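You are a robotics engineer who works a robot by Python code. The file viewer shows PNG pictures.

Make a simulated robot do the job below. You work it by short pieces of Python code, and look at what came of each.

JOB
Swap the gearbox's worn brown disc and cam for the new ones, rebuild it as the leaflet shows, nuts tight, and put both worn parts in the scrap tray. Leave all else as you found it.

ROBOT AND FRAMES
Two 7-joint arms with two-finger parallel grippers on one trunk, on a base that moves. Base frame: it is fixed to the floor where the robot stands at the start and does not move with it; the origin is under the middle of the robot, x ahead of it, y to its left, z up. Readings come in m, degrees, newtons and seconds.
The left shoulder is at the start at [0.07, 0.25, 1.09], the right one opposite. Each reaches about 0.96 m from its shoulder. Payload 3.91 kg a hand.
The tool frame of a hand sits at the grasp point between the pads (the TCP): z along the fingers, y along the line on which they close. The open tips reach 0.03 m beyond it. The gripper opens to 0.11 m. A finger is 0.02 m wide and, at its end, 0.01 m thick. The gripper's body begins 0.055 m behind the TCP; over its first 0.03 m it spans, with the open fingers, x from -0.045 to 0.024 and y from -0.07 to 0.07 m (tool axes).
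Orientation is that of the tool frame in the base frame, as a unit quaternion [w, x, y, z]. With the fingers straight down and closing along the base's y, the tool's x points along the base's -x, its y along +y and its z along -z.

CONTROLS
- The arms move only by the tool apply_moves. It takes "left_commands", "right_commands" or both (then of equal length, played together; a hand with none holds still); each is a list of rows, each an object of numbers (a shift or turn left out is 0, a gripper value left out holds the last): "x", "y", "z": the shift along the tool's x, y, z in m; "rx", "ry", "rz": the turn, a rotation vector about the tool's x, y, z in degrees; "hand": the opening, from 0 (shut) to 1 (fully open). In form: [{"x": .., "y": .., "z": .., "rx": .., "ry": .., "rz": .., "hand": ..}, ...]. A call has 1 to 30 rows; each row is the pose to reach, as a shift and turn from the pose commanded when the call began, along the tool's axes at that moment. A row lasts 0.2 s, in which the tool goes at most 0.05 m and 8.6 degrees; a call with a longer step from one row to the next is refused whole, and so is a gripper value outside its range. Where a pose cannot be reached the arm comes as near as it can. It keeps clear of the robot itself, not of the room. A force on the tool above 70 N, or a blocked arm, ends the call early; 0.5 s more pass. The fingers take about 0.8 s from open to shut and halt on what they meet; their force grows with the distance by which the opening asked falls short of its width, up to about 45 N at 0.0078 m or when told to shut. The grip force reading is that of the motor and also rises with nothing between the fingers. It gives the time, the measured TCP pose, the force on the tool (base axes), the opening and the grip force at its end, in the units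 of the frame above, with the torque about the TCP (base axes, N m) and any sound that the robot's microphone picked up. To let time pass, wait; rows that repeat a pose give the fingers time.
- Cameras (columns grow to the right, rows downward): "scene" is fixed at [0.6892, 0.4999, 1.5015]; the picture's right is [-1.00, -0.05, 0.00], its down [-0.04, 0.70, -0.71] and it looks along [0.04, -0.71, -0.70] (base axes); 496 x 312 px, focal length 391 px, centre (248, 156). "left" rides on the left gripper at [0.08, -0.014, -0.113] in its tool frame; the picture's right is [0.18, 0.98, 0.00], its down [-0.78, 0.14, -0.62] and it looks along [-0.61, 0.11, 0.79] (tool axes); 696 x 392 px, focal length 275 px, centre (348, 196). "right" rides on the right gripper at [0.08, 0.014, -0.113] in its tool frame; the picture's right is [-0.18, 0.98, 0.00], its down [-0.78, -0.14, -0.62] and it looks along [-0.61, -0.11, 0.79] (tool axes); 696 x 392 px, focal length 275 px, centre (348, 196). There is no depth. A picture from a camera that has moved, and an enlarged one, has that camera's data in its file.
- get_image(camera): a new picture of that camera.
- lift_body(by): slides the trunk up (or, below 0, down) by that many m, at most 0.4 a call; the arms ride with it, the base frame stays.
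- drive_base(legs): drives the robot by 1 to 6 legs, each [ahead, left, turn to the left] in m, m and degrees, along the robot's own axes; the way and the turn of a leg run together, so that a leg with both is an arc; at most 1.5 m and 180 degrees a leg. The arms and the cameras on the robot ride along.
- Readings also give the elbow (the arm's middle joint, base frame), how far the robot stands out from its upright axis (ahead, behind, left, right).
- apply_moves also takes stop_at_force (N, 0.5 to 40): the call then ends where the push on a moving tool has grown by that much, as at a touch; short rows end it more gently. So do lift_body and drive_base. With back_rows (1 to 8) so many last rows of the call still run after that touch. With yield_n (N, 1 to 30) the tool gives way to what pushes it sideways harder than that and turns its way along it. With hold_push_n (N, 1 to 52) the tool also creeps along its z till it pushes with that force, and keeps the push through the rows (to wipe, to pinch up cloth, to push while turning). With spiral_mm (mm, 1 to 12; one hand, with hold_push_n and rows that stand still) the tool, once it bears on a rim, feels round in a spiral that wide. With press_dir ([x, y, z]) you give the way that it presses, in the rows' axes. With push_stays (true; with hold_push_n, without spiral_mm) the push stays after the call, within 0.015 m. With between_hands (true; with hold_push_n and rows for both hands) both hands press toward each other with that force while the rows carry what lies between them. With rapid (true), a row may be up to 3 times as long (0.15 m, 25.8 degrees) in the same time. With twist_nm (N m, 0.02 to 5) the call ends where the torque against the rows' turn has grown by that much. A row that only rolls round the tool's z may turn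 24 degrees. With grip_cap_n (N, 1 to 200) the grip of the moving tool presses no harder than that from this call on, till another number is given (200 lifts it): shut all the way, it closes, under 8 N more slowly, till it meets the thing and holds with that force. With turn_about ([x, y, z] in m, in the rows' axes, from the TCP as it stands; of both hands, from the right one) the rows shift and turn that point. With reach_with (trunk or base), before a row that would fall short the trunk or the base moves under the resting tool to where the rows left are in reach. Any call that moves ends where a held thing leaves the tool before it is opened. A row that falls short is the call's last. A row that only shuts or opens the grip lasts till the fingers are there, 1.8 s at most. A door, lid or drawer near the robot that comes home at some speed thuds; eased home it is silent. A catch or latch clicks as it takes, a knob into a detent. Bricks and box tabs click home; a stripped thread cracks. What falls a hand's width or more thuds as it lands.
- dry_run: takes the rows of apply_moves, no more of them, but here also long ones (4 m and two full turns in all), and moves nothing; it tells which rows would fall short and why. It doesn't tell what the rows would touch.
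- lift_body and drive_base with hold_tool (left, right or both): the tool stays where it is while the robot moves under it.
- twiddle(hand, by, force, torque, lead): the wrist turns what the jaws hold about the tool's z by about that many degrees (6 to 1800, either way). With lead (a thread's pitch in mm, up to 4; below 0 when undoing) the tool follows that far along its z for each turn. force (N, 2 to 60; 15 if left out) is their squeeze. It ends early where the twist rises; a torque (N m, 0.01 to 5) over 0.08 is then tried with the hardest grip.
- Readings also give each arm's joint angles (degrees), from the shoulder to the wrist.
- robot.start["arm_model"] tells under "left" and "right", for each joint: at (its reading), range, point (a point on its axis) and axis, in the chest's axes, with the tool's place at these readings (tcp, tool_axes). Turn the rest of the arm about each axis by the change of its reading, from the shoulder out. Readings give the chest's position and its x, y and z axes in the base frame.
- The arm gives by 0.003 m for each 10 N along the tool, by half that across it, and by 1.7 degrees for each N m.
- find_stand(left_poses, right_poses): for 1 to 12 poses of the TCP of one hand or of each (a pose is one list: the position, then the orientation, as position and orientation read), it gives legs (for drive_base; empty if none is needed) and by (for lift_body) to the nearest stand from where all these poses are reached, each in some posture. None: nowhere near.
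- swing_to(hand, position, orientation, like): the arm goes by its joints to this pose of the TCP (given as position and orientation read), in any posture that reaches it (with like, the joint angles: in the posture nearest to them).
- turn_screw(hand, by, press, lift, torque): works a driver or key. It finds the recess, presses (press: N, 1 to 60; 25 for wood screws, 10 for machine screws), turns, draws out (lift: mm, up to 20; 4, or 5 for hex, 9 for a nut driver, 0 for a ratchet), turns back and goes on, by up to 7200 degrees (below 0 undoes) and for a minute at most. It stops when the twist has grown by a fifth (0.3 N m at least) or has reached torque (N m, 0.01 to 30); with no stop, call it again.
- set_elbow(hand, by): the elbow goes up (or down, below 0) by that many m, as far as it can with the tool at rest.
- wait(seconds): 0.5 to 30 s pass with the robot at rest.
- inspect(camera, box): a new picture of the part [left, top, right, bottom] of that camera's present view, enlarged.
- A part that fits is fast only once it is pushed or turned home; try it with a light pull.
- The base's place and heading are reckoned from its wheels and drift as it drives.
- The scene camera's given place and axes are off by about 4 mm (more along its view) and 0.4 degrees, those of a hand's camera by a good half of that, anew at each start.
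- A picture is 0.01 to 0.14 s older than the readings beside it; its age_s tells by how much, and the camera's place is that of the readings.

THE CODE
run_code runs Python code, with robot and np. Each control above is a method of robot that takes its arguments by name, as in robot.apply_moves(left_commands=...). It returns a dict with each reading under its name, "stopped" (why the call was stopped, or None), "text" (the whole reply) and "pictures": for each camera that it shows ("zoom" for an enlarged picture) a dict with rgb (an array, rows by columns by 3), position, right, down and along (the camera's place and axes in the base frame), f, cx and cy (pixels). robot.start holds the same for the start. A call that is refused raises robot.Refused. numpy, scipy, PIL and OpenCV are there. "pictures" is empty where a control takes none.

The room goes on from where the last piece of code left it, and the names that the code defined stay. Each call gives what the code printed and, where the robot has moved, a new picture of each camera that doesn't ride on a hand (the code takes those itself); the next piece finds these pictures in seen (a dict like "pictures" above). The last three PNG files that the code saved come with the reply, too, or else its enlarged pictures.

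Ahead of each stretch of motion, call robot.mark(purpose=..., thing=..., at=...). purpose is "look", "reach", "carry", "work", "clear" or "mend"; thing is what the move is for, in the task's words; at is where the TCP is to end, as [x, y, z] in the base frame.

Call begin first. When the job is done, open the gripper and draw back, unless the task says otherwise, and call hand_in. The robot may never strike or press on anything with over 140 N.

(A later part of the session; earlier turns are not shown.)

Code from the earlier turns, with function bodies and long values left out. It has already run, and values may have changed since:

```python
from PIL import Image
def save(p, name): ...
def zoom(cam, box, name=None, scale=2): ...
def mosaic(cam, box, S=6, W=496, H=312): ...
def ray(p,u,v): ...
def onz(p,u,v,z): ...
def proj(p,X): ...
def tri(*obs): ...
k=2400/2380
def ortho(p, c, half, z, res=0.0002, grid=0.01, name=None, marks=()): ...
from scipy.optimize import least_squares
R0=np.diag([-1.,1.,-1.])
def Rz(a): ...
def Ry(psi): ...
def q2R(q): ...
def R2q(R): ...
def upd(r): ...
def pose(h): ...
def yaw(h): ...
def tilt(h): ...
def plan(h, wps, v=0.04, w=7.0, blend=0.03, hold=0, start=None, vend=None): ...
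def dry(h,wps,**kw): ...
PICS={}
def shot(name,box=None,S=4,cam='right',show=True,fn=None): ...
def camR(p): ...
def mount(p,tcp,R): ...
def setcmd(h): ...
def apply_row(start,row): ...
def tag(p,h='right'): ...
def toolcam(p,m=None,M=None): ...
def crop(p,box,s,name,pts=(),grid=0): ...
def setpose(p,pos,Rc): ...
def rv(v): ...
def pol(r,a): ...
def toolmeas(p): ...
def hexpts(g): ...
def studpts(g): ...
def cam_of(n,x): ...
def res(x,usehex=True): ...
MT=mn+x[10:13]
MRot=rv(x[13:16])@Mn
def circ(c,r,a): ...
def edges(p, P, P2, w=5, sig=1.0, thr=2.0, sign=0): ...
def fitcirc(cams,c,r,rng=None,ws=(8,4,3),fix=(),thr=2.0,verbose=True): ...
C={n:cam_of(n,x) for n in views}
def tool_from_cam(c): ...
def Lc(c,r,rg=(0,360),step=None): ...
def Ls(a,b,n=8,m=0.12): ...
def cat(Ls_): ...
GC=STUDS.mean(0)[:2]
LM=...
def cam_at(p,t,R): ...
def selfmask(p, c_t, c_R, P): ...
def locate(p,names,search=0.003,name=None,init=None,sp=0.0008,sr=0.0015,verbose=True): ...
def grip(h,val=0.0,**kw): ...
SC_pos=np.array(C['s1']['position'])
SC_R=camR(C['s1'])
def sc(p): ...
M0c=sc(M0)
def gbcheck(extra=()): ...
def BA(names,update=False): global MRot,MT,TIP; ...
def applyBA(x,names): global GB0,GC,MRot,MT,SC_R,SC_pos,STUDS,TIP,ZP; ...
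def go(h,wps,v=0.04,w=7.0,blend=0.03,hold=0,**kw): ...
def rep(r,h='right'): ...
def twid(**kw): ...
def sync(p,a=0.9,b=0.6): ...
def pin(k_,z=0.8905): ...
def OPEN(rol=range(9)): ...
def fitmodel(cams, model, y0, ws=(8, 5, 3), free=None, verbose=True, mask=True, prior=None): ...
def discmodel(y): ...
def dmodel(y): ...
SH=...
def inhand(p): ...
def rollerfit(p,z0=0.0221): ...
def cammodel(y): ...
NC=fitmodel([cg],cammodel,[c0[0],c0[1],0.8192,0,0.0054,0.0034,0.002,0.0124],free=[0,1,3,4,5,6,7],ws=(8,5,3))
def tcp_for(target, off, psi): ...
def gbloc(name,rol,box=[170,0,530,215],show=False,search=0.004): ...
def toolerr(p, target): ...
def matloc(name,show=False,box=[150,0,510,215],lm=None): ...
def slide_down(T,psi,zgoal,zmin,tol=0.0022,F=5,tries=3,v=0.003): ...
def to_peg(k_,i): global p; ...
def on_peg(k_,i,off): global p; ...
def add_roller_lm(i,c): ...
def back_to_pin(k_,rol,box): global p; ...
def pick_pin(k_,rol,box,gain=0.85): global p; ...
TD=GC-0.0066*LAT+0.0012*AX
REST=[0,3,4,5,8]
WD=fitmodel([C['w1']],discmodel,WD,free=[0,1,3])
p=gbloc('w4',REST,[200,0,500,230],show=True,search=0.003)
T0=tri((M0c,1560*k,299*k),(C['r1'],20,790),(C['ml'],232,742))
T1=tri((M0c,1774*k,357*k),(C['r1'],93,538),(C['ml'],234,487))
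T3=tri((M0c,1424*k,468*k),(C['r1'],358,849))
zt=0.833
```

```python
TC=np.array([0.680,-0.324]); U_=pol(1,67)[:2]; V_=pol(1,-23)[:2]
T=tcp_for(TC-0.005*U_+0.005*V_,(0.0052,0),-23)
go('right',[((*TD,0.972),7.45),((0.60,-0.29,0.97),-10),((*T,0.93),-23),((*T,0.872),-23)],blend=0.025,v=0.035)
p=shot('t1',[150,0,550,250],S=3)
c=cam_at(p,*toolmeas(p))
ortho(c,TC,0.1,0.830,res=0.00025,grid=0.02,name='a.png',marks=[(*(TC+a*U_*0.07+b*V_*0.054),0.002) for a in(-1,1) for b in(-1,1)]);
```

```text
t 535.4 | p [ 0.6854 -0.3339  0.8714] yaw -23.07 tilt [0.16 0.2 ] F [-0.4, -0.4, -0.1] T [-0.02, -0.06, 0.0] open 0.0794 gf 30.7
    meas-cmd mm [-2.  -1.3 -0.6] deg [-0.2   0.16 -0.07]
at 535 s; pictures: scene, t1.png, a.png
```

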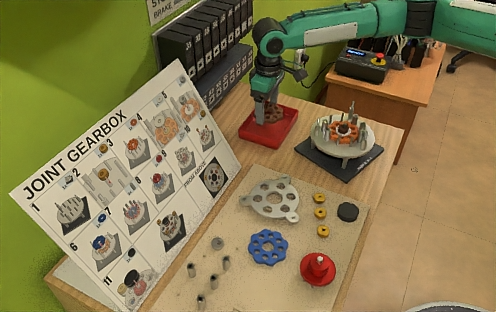

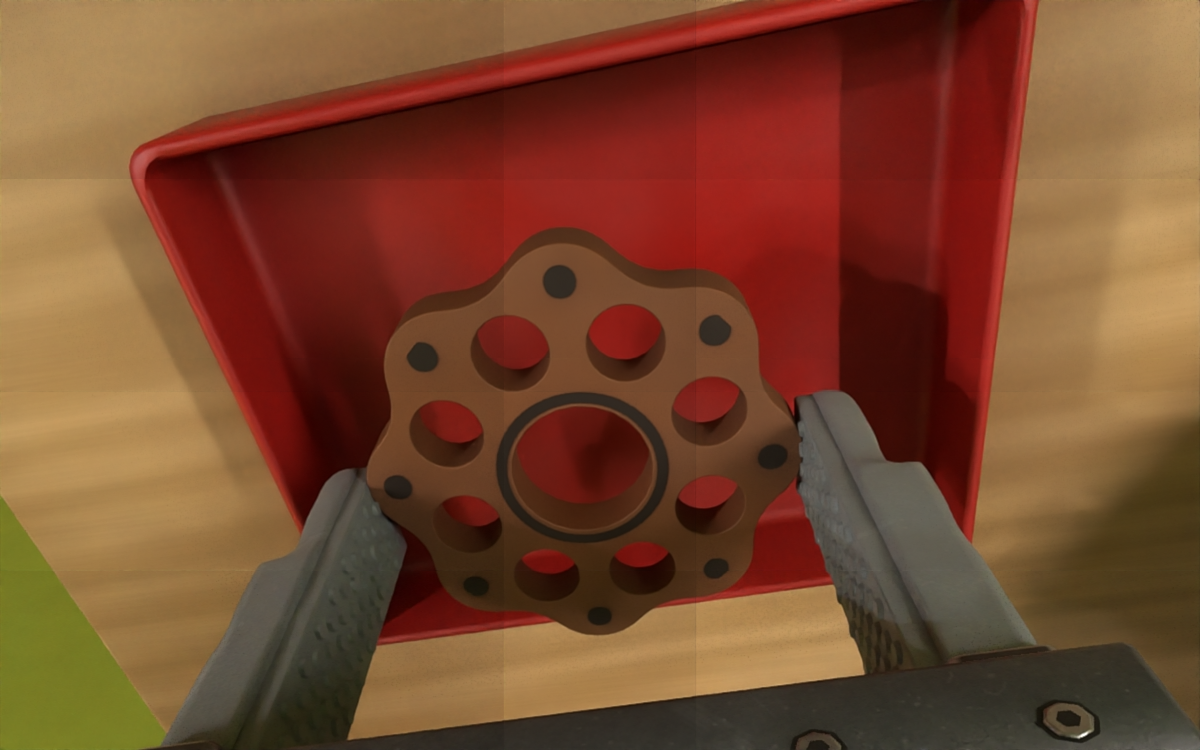

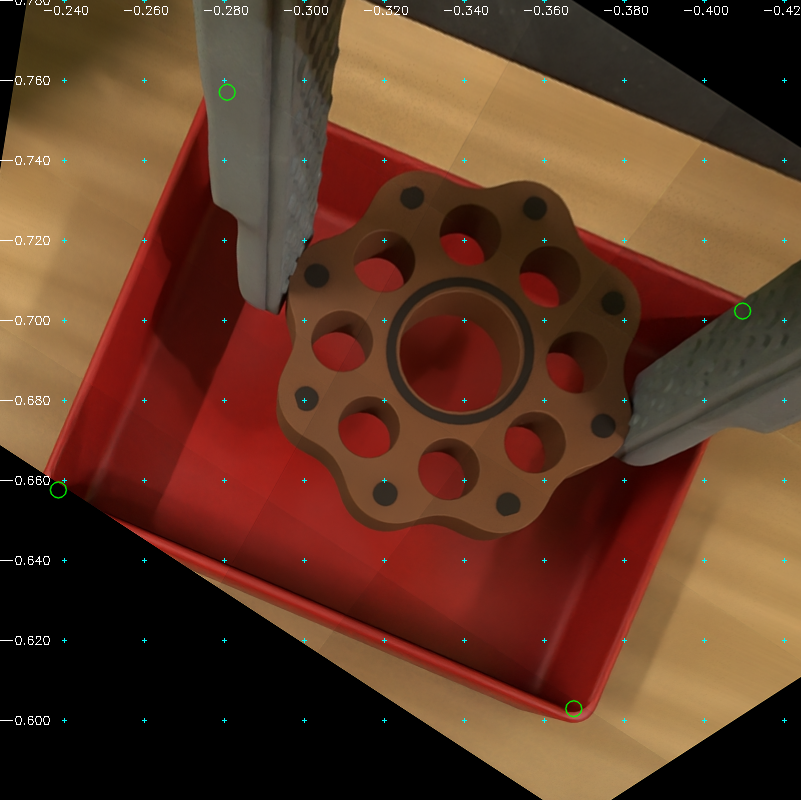

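```python
go('right',[((*T,0.845),-23)],v=0.015)
r=go('right',[((*T,0.828),-23)],v=0.002,stop_at_force=3)
if r['stopped'] and pose('right')[0][2]<0.840:
    robot.mark(purpose='clear',thing='worn brown disc in the tray',at=[*T,0.88])
    grip('right',0.086); ZTRAY=pose('right')[0][2]
    CC=GC+pol(0.0023,47.1)[:2]
    robot.mark(purpose='reach',thing='worn brown cam',at=[*CC,0.9035])
    go('right',[((*T,0.885),-23,0.086),((0.63,-0.30,0.972),5,0.05),((*CC,0.972),47,0.034),((*CC,0.93),47,0.034)],blend=0.025,v=0.04)
    p=gbloc('w5',REST,[190,0,510,230],show=True,search=0.005); print(toolerr(p,np.r_[CC,0.93]))
    Z=sc(zoom('scene',[225,90,385,190],'s.png'))
```

```text
t 536.5 | p [ 0.6876 -0.3335  0.8449] yaw -23.07 tilt [0.16 0.2 ] F [0.4, -0.4, -0.9] T [-0.02, 0.01, 0.0] open 0.0794 gf 31.0
    meas-cmd mm [ 0.2 -0.9 -0.1] deg [-0.2   0.16 -0.07]
t 538.7 | p [ 0.6874 -0.3318  0.836 ] yaw -23.07 tilt [0.16 0.2 ] F [0.2, -0.2, 0.6] T [0.0, -0.04, -0.04] open 0.0794 gf 30.7
    stopped in row 8 (right hand): the force on the tool changed by as much as was asked; the commanded pose now lies on the row's line, as far along as the tool got
    meas-cmd mm [-0.   0.8  8. ] deg [-0.2   0.16 -0.07]
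    (cmd z reset)
t 539.2 | p [ 0.6875 -0.3322  0.8358] yaw -23.07 tilt [0.16 0.2 ] F [-0.2, 0.0, 0.0] T [0.01, 0.02, 0.01] open 0.0866 gf 0.2
t 542.8 | p [ 0.4998 -0.236   0.9295] yaw 47.03 tilt [0.12 0.3 ] F [0.1, 0.1, -0.2] T [-0.02, 0.01, 0.01] open 0.034 gf 0.2
    meas-cmd mm [-1.1  1.9 -0.5] deg [-0.3   0.12  0.03]
located [ 0.5001 -0.2373  0.9297] rot [-0.09  0.24 47.13] | vs meas mm [-0.59 -0.2  -0.5 ] vs cmd mm [-0.79  0.62 -0.31] n 476 med 0.51
[ 0.0787  0.9993 -0.312 ]
at 543 s; pictures: scene, w5.png, s.png
```

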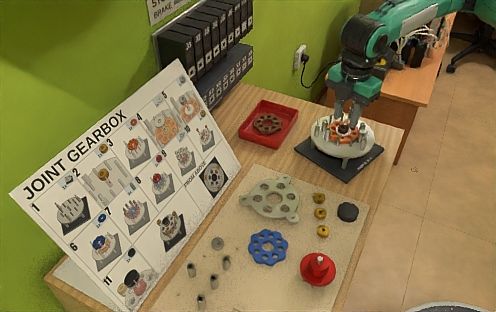

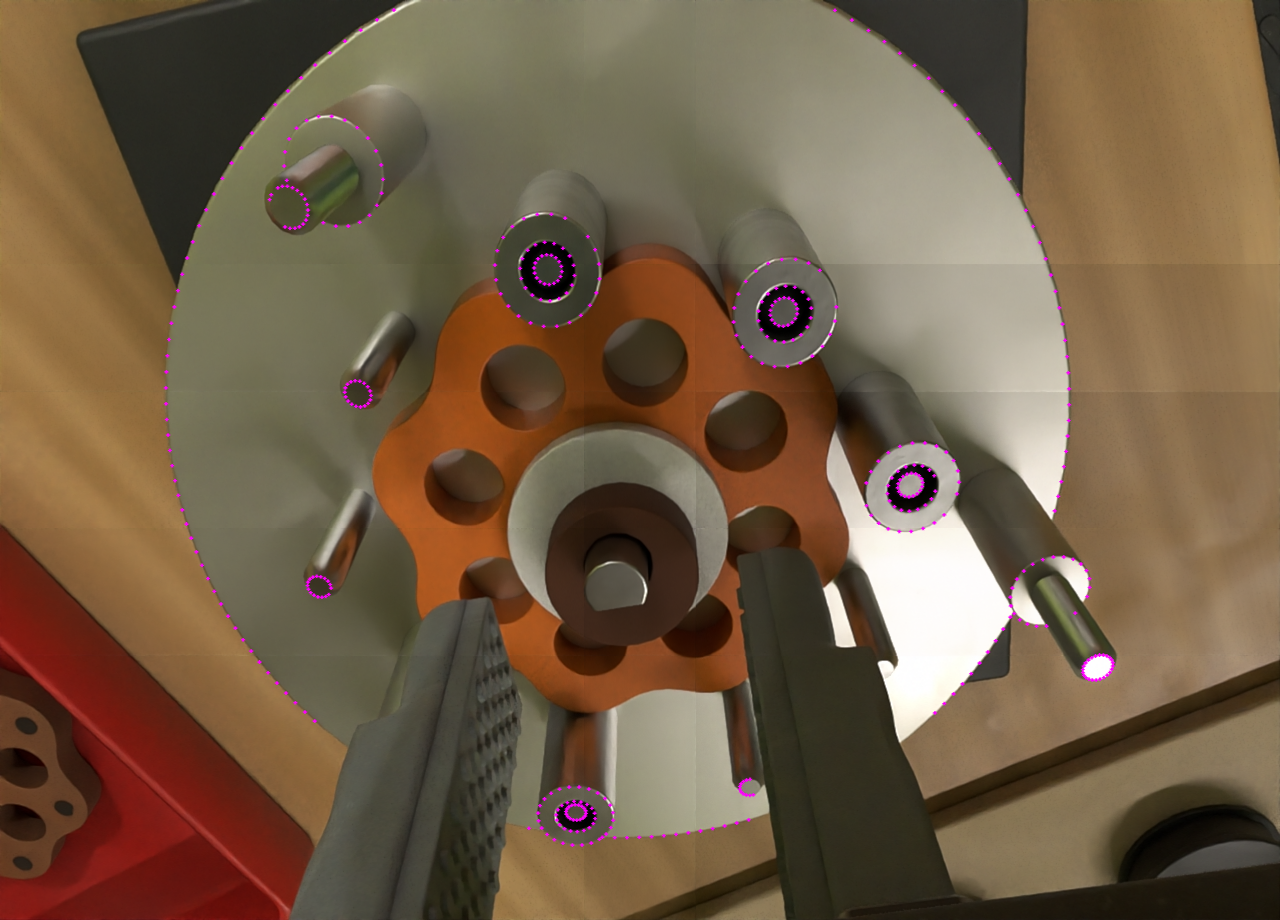

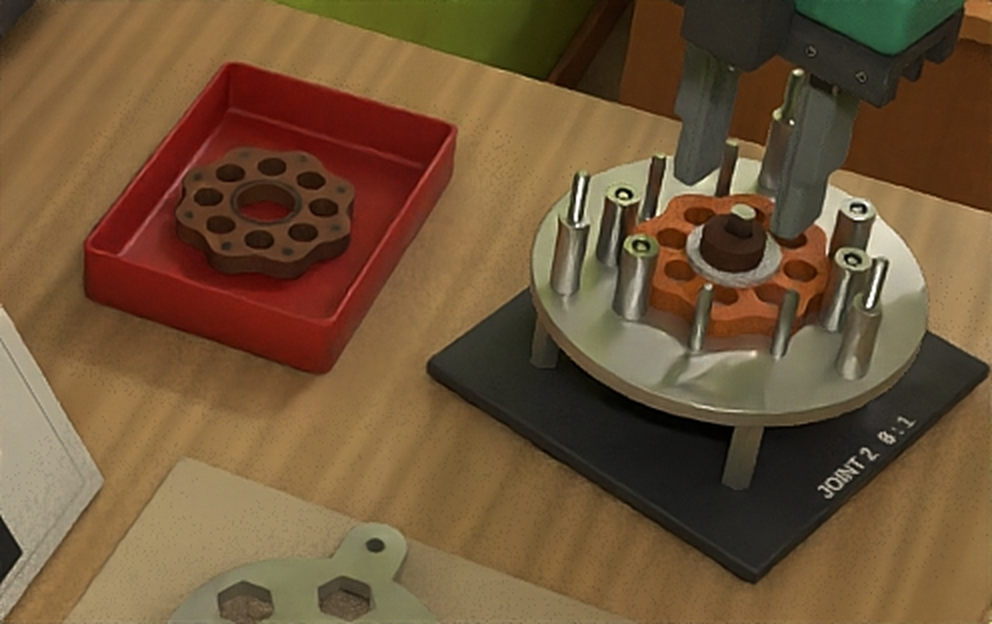

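```python
MS7=sc(mosaic('scene',[305,108,387,160])); PICS['s7']=MS7
cw=C['w5']
SH=fitmodel([cw,MS7],dmodel,SH,ws=(6,4,3))
WC=fitcirc([cw,MS7],(*CC,0.8827),0.0123,ws=(8,4,3)); print((WC[:2]-GC)*1e3)
for z in(0.871,0.873): WA=fitcirc([cw,MS7],(*GC,z),0.019,ws=(8,4,3))
OD=fitmodel([cw,MS7],lambda y:cat([Lc(np.array(y[:3])+pol(y[4],y[3]+45*k_),y[5],step=12) for k_ in range(8)]),[*(GC+pol(0.002,227)[:2]),0.8685,25,0.0255,0.0066]); print((OD[:2]-GC)*1e3)
sync(p,0.8,0.5); CC=WC[:2]
r=go('right',[((*CC,0.92),47),((*CC,0.9045),47)],v=0.006,stop_at_force=4)
p=gbloc('w6',REST,[190,0,510,230],show=True,search=0.003); print(toolerr(p,np.r_[CC,0.9045]))
```

```text
fit [ 0.4991 -0.2398  0.8917 47.0563  0.0047  0.0032] n 88 med px 0.25
circle [ 0.501  -0.2374  0.8827  0.0123] n 211 med px 0.48
[1.5916 2.2588]
circle [ 0.4995 -0.2394  0.8725  0.0184] n 192 med px 0.26
circle [ 0.4995 -0.2394  0.8725  0.0184] n 192 med px 0.26
fit [ 0.4978 -0.2412  0.8687 25.9905  0.0255  0.0066] n 386 med px 0.26
[-1.5516 -1.5981]
t 544.9 | p [ 0.5025 -0.2372  0.9046] yaw 46.92 tilt [0.07 0.41] F [0.9, 0.3, -1.3] T [-0.03, 0.01, 0.01] open 0.034 gf 0.1
    meas-cmd mm [1.5 0.1 0.1] deg [-0.41  0.07 -0.08]
located [ 0.5018 -0.2379  0.9052] rot [-0.1   0.28 47.09] | vs meas mm [-1.13 -0.54 -0.2 ] vs cmd mm [ 0.86 -0.53  0.71] n 385 med 0.65
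[-0.1916 -0.9932  0.7055]
at 545 s; pictures: scene, w6.png
```

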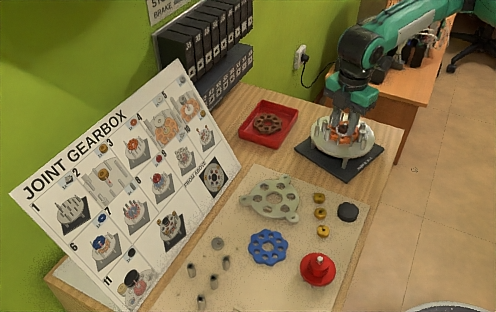

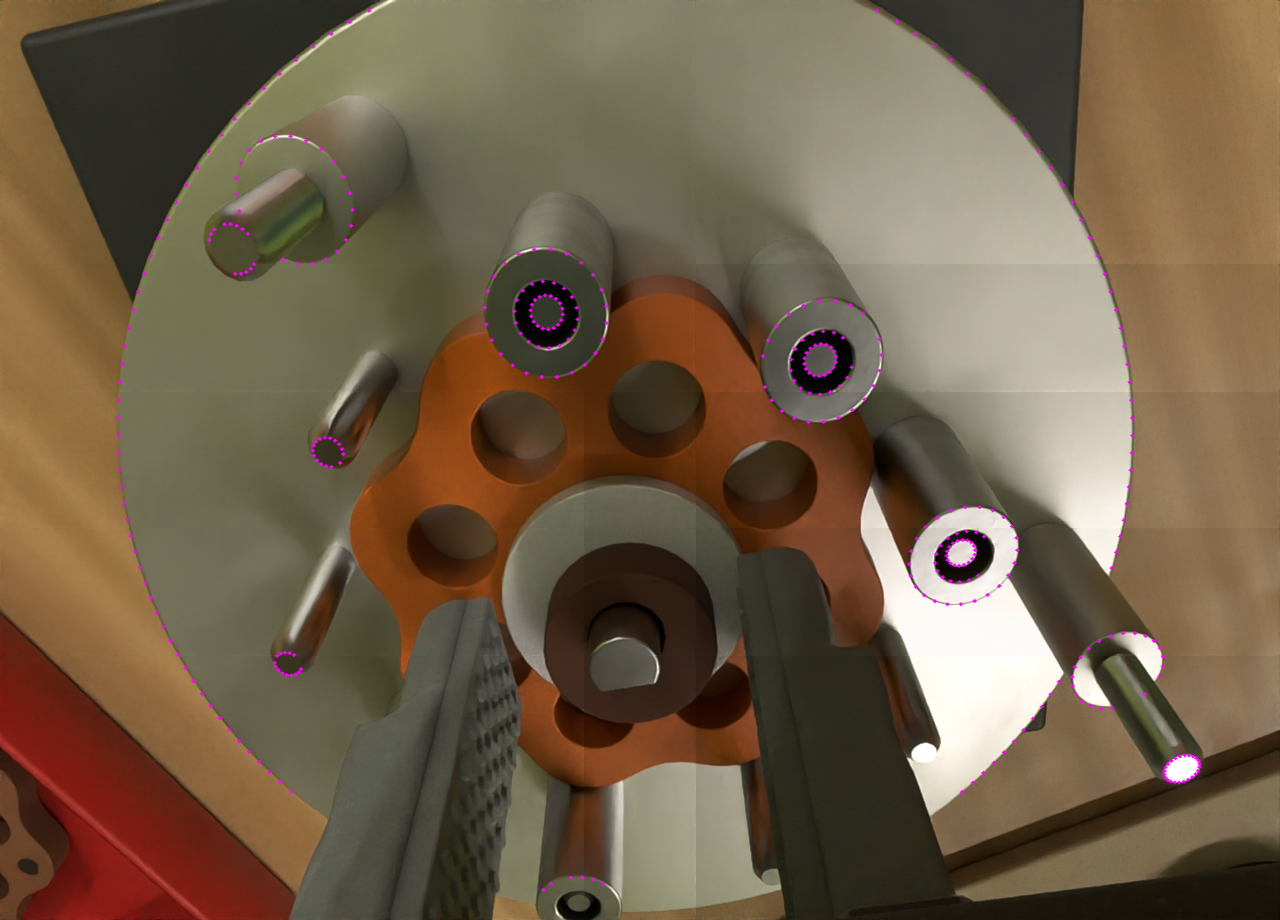

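```python
grip('right',0,grip_cap_n=30)
p=gbloc('w7',REST,[230,0,470,215],show=False,search=0.003)
robot.mark(purpose='carry',thing='worn brown cam, to the scrap tray',at=[0.69,-0.27,0.838])
r=go('right',[((*CC,0.932),47)],v=0.004,stop_at_force=8)
p=gbloc('w8',REST,[230,0,470,215],show=True,search=0.003)
Z=sc(zoom('scene',[320,105,370,145],'s.png'))
```

```text
t 545.7 | p [ 0.502  -0.2376  0.9048] yaw 47.03 tilt [ 0.09 -0.21] F [0.2, -0.6, -0.2] T [0.05, 0.01, -0.03] open 0.0236 gf 26.6
located [ 0.5014 -0.2382  0.9054] rot [ 0.26 -0.08 47.07] | vs meas mm [-0.53  0.03  0.16] vs cmd mm [ 0.43 -0.82  0.94] n 329 med 0.68
t 547.9 | p [ 0.5023 -0.2377  0.9325] yaw 47.03 tilt [ 0.09 -0.21] F [-0.5, 0.0, -1.1] T [0.0, 0.0, -0.02] open 0.0236 gf 26.4
    meas-cmd mm [ 1.3 -0.4  0.5] deg [0.21 0.09 0.03]
located [ 0.5021 -0.2381  0.9319] rot [ 0.35  0.02 47.09] | vs meas mm [ 0.08  0.44 -0.79] vs cmd mm [ 1.1  -0.79 -0.06] n 468 med 0.50
at 548 s; pictures: scene, w8.png, s.png
```

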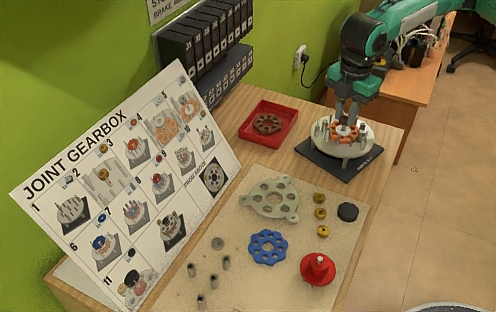

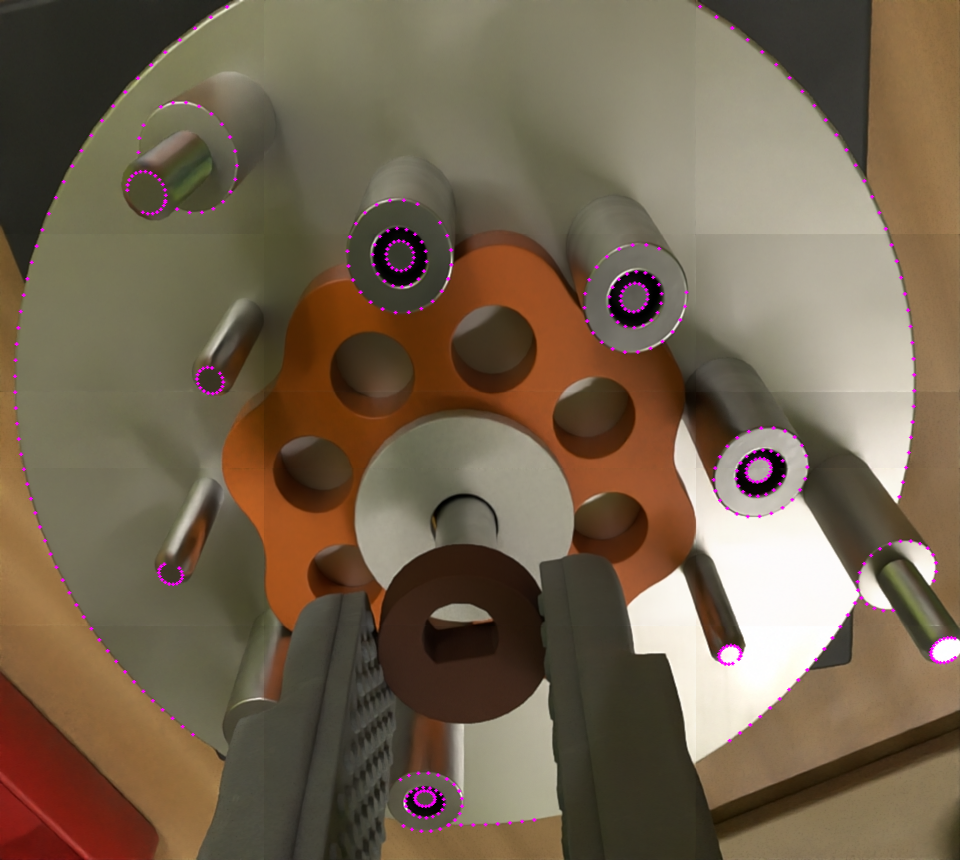

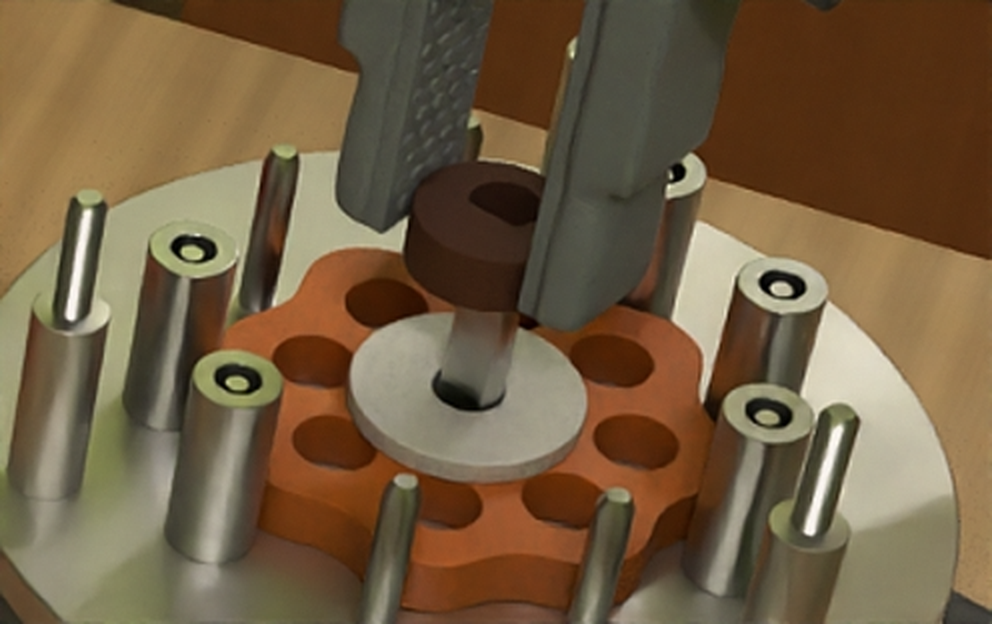

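```python
T=TC+0.0525*U_-0.016*V_
go('right',[((*CC,0.972),47),((0.61,-0.26,0.97),57),((*T,0.93),67),((*T,0.868),67)],blend=0.025,v=0.035)
p=shot('t2',[150,0,550,250],S=3,show=False)
c=cam_at(p,*toolmeas(p))
ortho(c,TC,0.1,0.830,res=0.00025,grid=0.02,name='a.png',marks=[(*(TC+a*U_*0.07+b*V_*0.054),0.002) for a in(-1,1) for b in(-1,1)]+[(*toolmeas(p)[0][:2],0.0123)])
y=fitmodel([c],discmodel,[*(TC-0.005*U_+0.005*V_),0.815,2.6-30.4,0.0255,0.0066,0.013],free=[0,1,3],ws=(12,6,3)); print((y[:2]-TC)@U_,(y[:2]-TC)@V_,np.linalg.norm(y[:2]-toolmeas(p)[0][:2]))
```

```text
t 550.6 | p [ 0.6862 -0.2718  0.8675] yaw 67.00 tilt [ 0.19 -0.29] F [0.2, 0.4, -0.1] T [0.01, -0.05, 0.01] open 0.0236 gf 26.4
    meas-cmd mm [ 0.4 -2.4 -0.5] deg [ 0.29  0.19 -0.  ]
fit [  0.6829  -0.3298   0.815  -27.763    0.0255   0.0066   0.013 ] n 270 med px 0.25
-0.004229898366779336 0.004918377097848429 0.058103025226870296
at 551 s; pictures: scene, a.png
```

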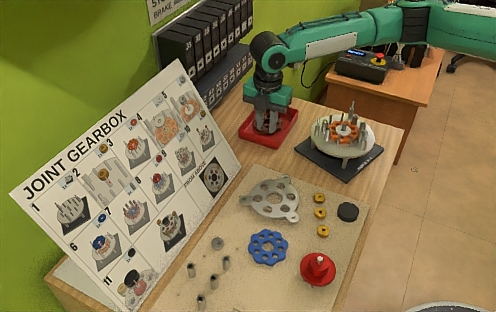

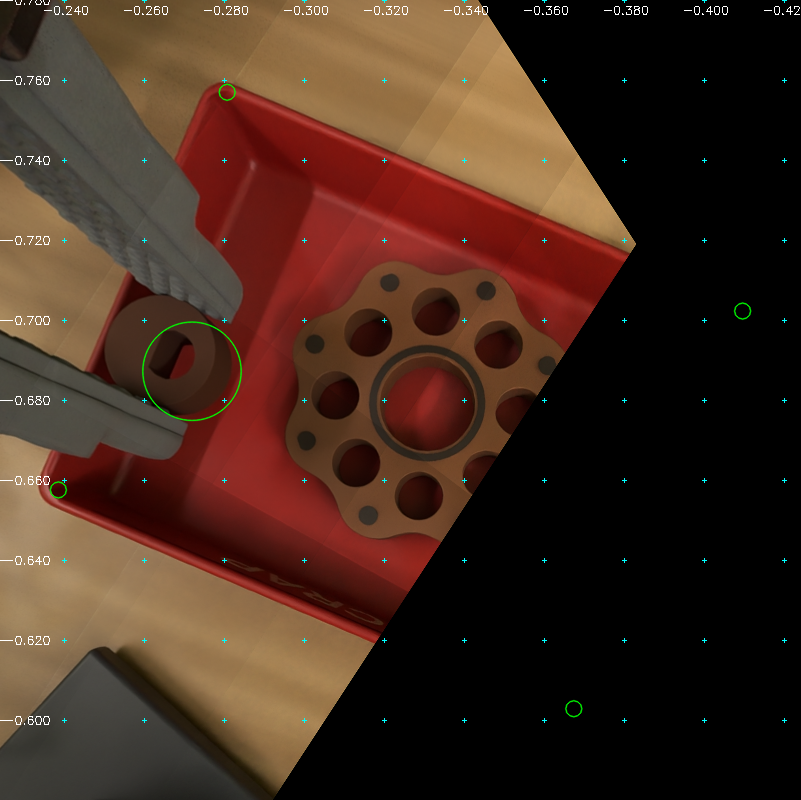

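```python
go('right',[((*T,0.845),67)],v=0.015)
r=go('right',[((*T,0.830),67)],v=0.002,stop_at_force=3)
if r['stopped'] and pose('right')[0][2]<0.841:
    robot.mark(purpose='clear',thing='worn brown cam in the tray',at=[*T,0.88])
    grip('right',0.031)
    NCC=NC[:2]+pol(NC[6],NC[3])[:2]; PSI=NC[3]
    robot.mark(purpose='reach',thing='new cam',at=[*NCC,0.8405])
    go('right',[((*T,0.90),67,0.031),((0.665,-0.14,0.94),35,0.034),((*NCC,0.93),PSI,0.034),((*NCC,0.865),PSI,0.034)],blend=0.03,v=0.04)
    p=matloc('h1',show=True,box=[190,0,530,230]); print(toolerr(p,np.r_[NCC,0.865]))
    Z=sc(zoom('scene',[225,90,325,160],'s.png'))
```

```text
t 552.0 | p [ 0.6864 -0.2709  0.8458] yaw 67.00 tilt [ 0.13 -0.19] F [0.7, 0.2, -1.1] T [0.0, -0.01, -0.01] open 0.0236 gf 26.8
    meas-cmd mm [ 0.6 -1.5  0.8] deg [ 0.19  0.13 -0.  ]
t 554.0 | p [ 0.6872 -0.2696  0.8374] yaw 66.84 tilt [ 0.13 -0.19] F [0.4, -0.4, -0.4] T [0.0, 0.01, -0.01] open 0.0236 gf 26.6
    stopped in row 7 (right hand): the force on the tool changed by as much as was asked; the commanded pose now lies on the row's line, as far along as the tool got
    meas-cmd mm [ 1.4 -0.2  7.4] deg [ 0.19  0.13 -0.16]
    (cmd z reset)
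t 554.5 | p [ 0.6869 -0.2691  0.8375] yaw 67.00 tilt [ 0.29 -0.22] F [0.7, -0.9, 0.0] T [0.02, 0.01, 0.01] open 0.0303 gf 0.0
t 558.7 | p [0.7801 0.0573 0.8637] yaw -3.09 tilt [0.   0.11] F [-0.5, 0.2, 0.0] T [0.03, 0.03, 0.02] open 0.0347 gf 0.0
    meas-cmd mm [ 0.1 -2.9 -1.3] deg [-0.11  0.    0.05]
located [0.7813 0.0587 0.865 ] rot [-0.14  0.05 -3.16] | vs meas mm [1.04 0.98 1.06] vs cmd mm [ 1.29 -1.56 -0.01] n 230 med 0.42
[-1.3756 -1.4836 -0.0061]
at 559 s; pictures: scene, h1.png, s.png
```

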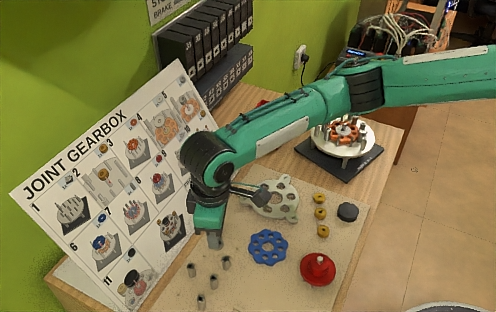

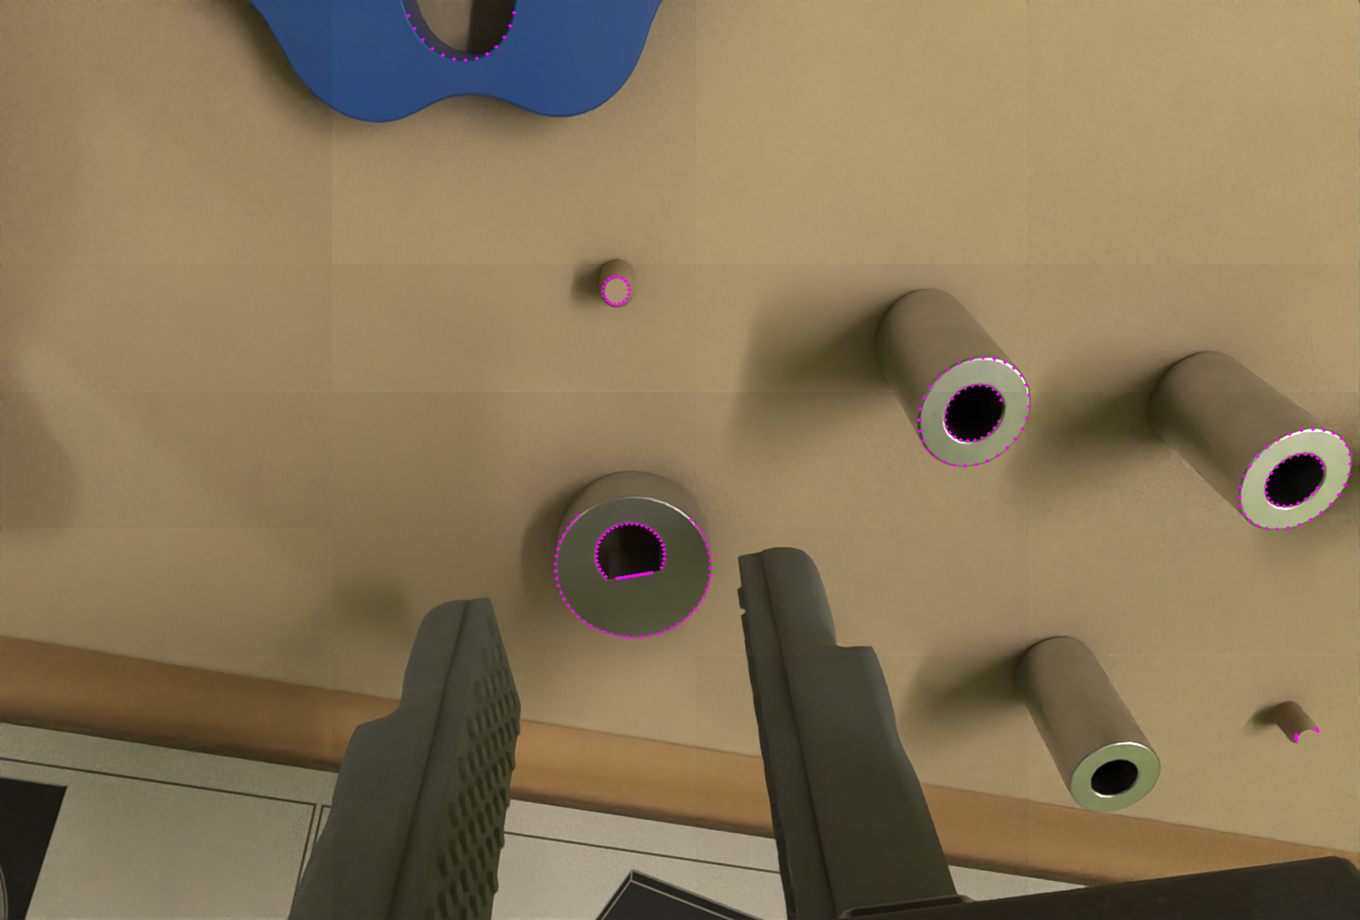

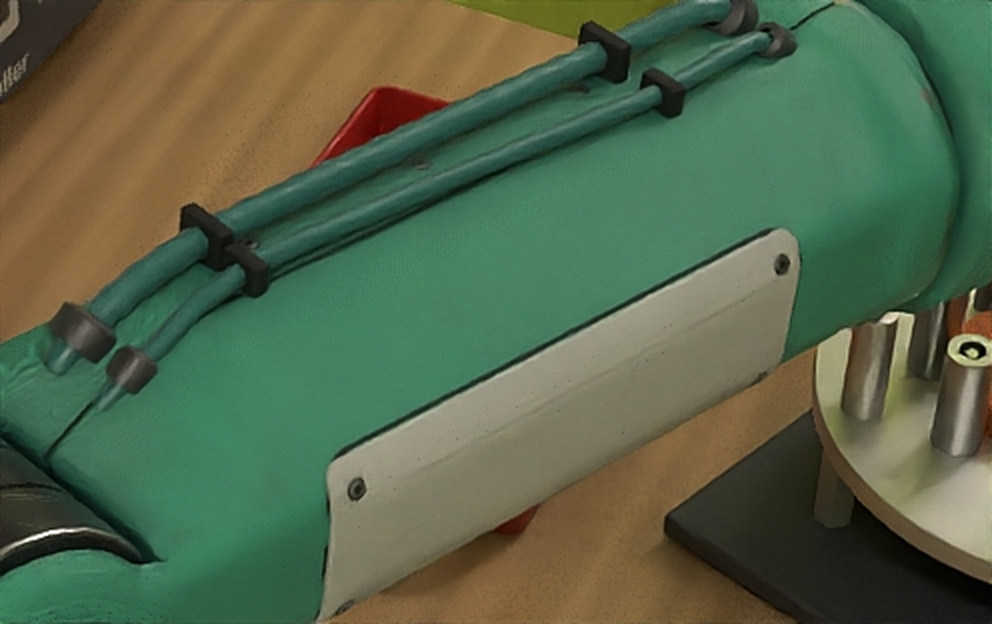

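```python
add_roller_lm(7,C['h1'])
sync(p,0.85,0.5)
r=go('right',[((*NCC,0.856),PSI),((*NCC,0.8408),PSI)],v=0.006,stop_at_force=4)
p=matloc('h2',show=False,box=[230,0,530,215]); e=toolerr(p,np.r_[NCC,0.8408]); print(e)
if abs(e[1])>1.0 or abs(e[2])>1.3:
    sync(p,0.9,0.3); go('right',[((*NCC,0.8408),PSI,0.029)])
grip('right',0,grip_cap_n=35)
p=shot('h3',[280,90,420,200],S=6,show=False); Image.fromarray(p['rgb']).resize((1260,990),Image.LANCZOS).save('a.png')
```

```text
fit [0.8213 0.128  0.8414] n 63 med px 0.50
t 560.5 | p [0.7796 0.0601 0.841 ] yaw -3.09 tilt [0.   0.11] F [0.8, 0.2, 0.1] T [0.01, -0.02, 0.0] open 0.0347 gf 0.1
    meas-cmd mm [-0.4 -0.1  0.2] deg [-0.11  0.    0.05]
located [0.7797 0.0604 0.8416] rot [-0.15  0.02 -3.17] | vs meas mm [0.16 0.3  0.3 ] vs cmd mm [-0.34  0.2   0.83] n 206 med 0.52
[0.3493 0.1772 0.8304]
t 561.6 | p [0.7799 0.0601 0.841 ] yaw -3.21 tilt [ 0.23 -0.01] F [0.5, 0.5, -0.6] T [0.01, -0.03, -0.02] open 0.0235 gf 31.1
at 562 s; pictures: scene, a.png
```

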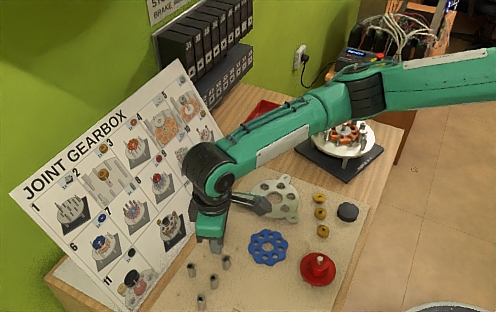

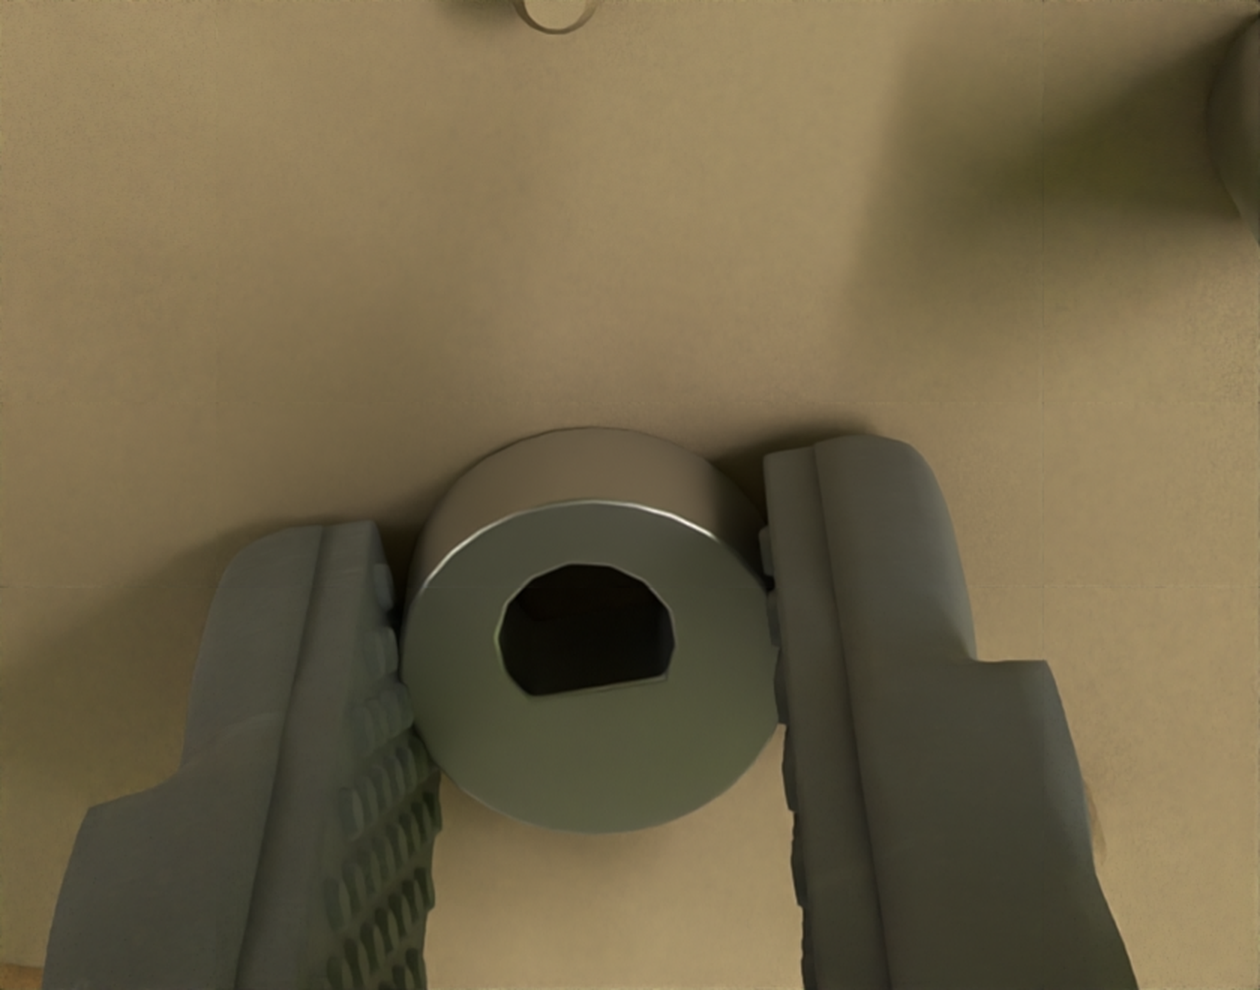

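```python
def handcam(p):
    # camera in a frame that rides with the tool but has z up and x ahead (as the base frame at yaw 0)
    ic=setpose(p,R0@MT,R0@MRot); ic.pop('tcp',None); return ic
IC=fitmodel([handcam(p)],cammodel,[-0.0028,0,-0.0224,0,0.0054,0.0035,0.0025,0.0123],free=[0,1,3,4,5,6,7],ws=(8,5,3),mask=False)
robot.mark(purpose='carry',thing='new cam, onto the shaft',at=[*(GC+pol(0.0028,47)[:2]),0.905])
PSI=47.1-IC[3]; T=GC-(Rz(PSI)@IC[:3])[:2]
go('right',[((*NCC,0.90),-3),((0.68,-0.04,0.972),18),((*T,0.975),PSI),((*T,0.933),PSI)],blend=0.03,v=0.035)
p=gbloc('h4',REST,[200,0,500,215],show=True,search=0.005); print(toolerr(p,np.r_[T,0.933]))
p2=shot('h4z',[290,105,406,195],S=6,show=False)
IC2=fitmodel([handcam(p2)],cammodel,IC,free=[0,1,3],ws=(8,5,3),mask=False)
Z=sc(zoom('scene',[325,108,365,140],'s.png'))
```

```text
fit [-0.0016 -0.0001 -0.0224  0.6866  0.0055  0.0034  0.0026  0.0122] n 96 med px 0.28
t 566.0 | p [ 0.4993 -0.2371  0.9327] yaw 46.52 tilt [0.27 0.24] F [0.1, 0.2, -0.6] T [0.0, -0.01, 0.0] open 0.0235 gf 31.3
    meas-cmd mm [-1.1  1.3 -0.3] deg [-0.24  0.27  0.1 ]
located [ 0.4999 -0.2358  0.9326] rot [ 0.15  0.32 46.56] | vs meas mm [ 0.21  0.5  -0.69] vs cmd mm [-0.49  2.56 -0.44] n 463 med 0.51
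[-1.5278  2.115  -0.4422]
fit [-0.0015 -0.0001 -0.0224  1.1663  0.0055  0.0034  0.0026  0.0122] n 86 med px 0.50
at 566 s; pictures: scene, h4.png, s.png
```

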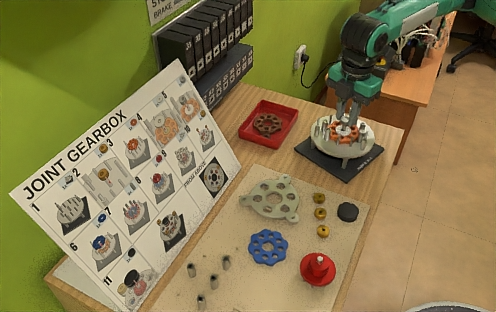

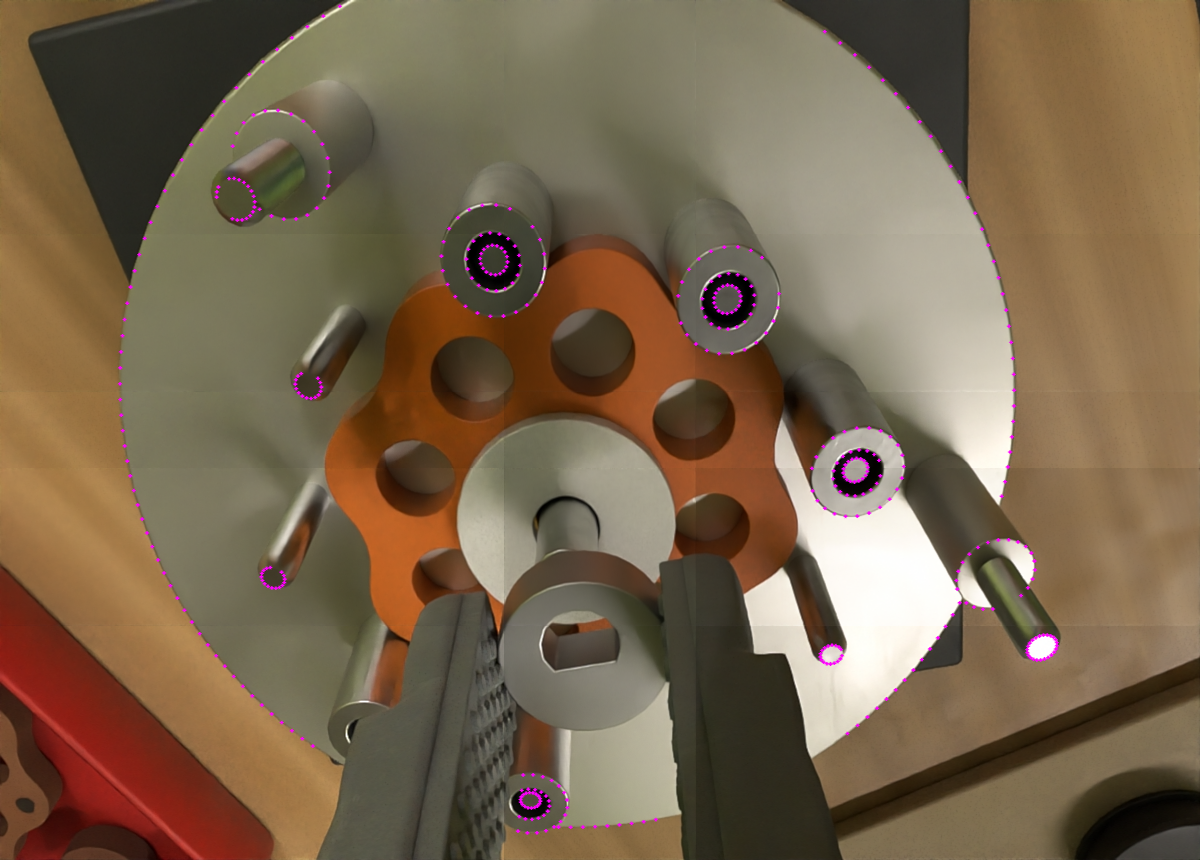

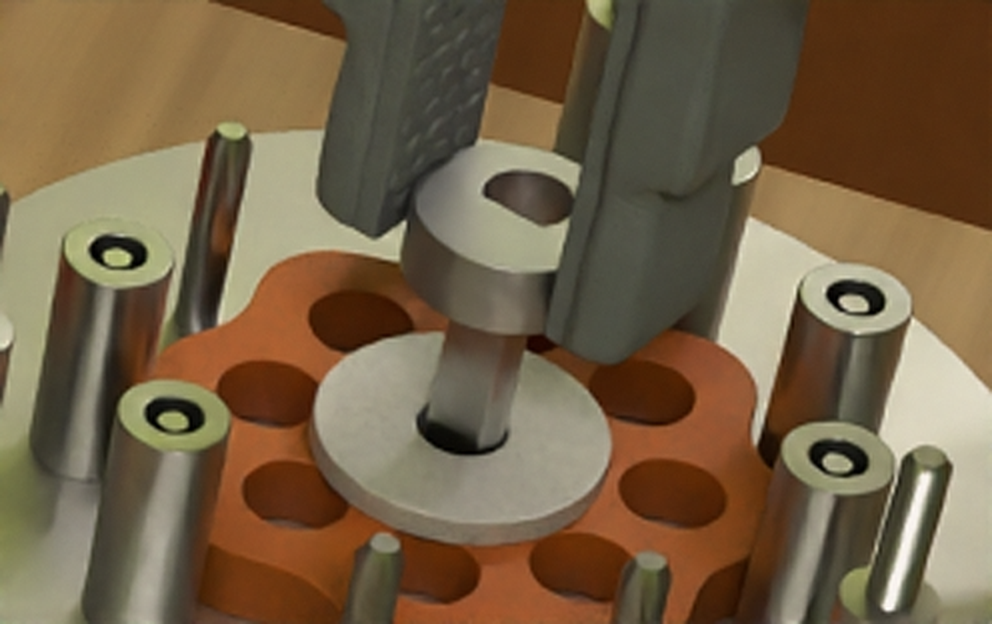

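```python
def refine_scene(pics):
    global SC_pos,SC_R
    d=np.zeros(6)
    for w in (4,3):
        D=[]
        for m,names in pics:
            P,P2=cat([LM[n] for n in names]); q,nn,ok=edges(setpose(m,SC_pos+d[:3],rv(d[3:])@SC_R),P,P2,w); D.append((m,P[ok],q[ok],nn[ok]))
        def f(d):
            e=np.concatenate([((proj(setpose(m,SC_pos+d[:3],rv(d[3:])@SC_R),P)-q)*nn).sum(1) for m,P,q,nn in D])
            return np.r_[np.sign(e)*np.sqrt(np.log1p((e/0.5)**2))*0.35,d[:3]/0.003,d[3:]/0.003]
        d=least_squares(f,d,x_scale=0.001).x
    m=pics[0][0]; print('scene px shift at centre',proj(setpose(m,SC_pos+d[:3],rv(d[3:])@SC_R),[*GC,0.885])-proj(sc(m),[*GC,0.885]),d)
    SC_pos=SC_pos+d[:3]; SC_R=rv(d[3:])@SC_R
refine_scene([(PICS['s7'],OPEN(REST)),(PICS['s5'],OPEN())])
def sshot(box=[305,108,387,160]): return sc(mosaic('scene',box))
ms=sshot([308,105,390,157])
t,R=PICS['h4']['loc']; cz=cam_at(p2,t,R)
w0=t+R@R0@IC2[:3]
WCAM=fitmodel([cz,ms],cammodel,[*w0,47.6,0.0055,0.0034,0.0026,0.0122],free=[0,1,2,3],ws=(6,4,3),mask=False)
print('in hand',R0@R.T@(WCAM[:3]-t), 'shaft',fitmodel([C['w5'],sc(PICS['s7']),sc(PICS['s5']),C['e1'],C['e5'],C['e7_h'],C['e6_h'],C['w1'],C['w2']],dmodel,SH,ws=(4,3)))
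a=crop(ms,(160,60,300,190),6,None,proj(ms,cammodel(WCAM)[0])); b=crop(cz,(0,0,696,540),1.4445,None,proj(cz,cammodel(WCAM)[0]))
Image.fromarray(np.hstack([a[:780],b[:780]])).save('a.png')
```

```text
scene px shift at centre [-0.0113 -0.4142] [ 0.002   0.0023  0.0015  0.0001  0.0019 -0.0003]
fit [ 0.4984 -0.2373  0.911  48.0258  0.0055  0.0034  0.0026  0.0122] n 177 med px 0.37
fit [ 0.4993 -0.2397  0.8915 47.2039  0.0048  0.0031] n 390 med px 0.25
in hand [-0.002  -0.     -0.0215] shaft [ 0.4993 -0.2397  0.8915 47.2039  0.0048  0.0031]
at 566 s; pictures: a.png
```

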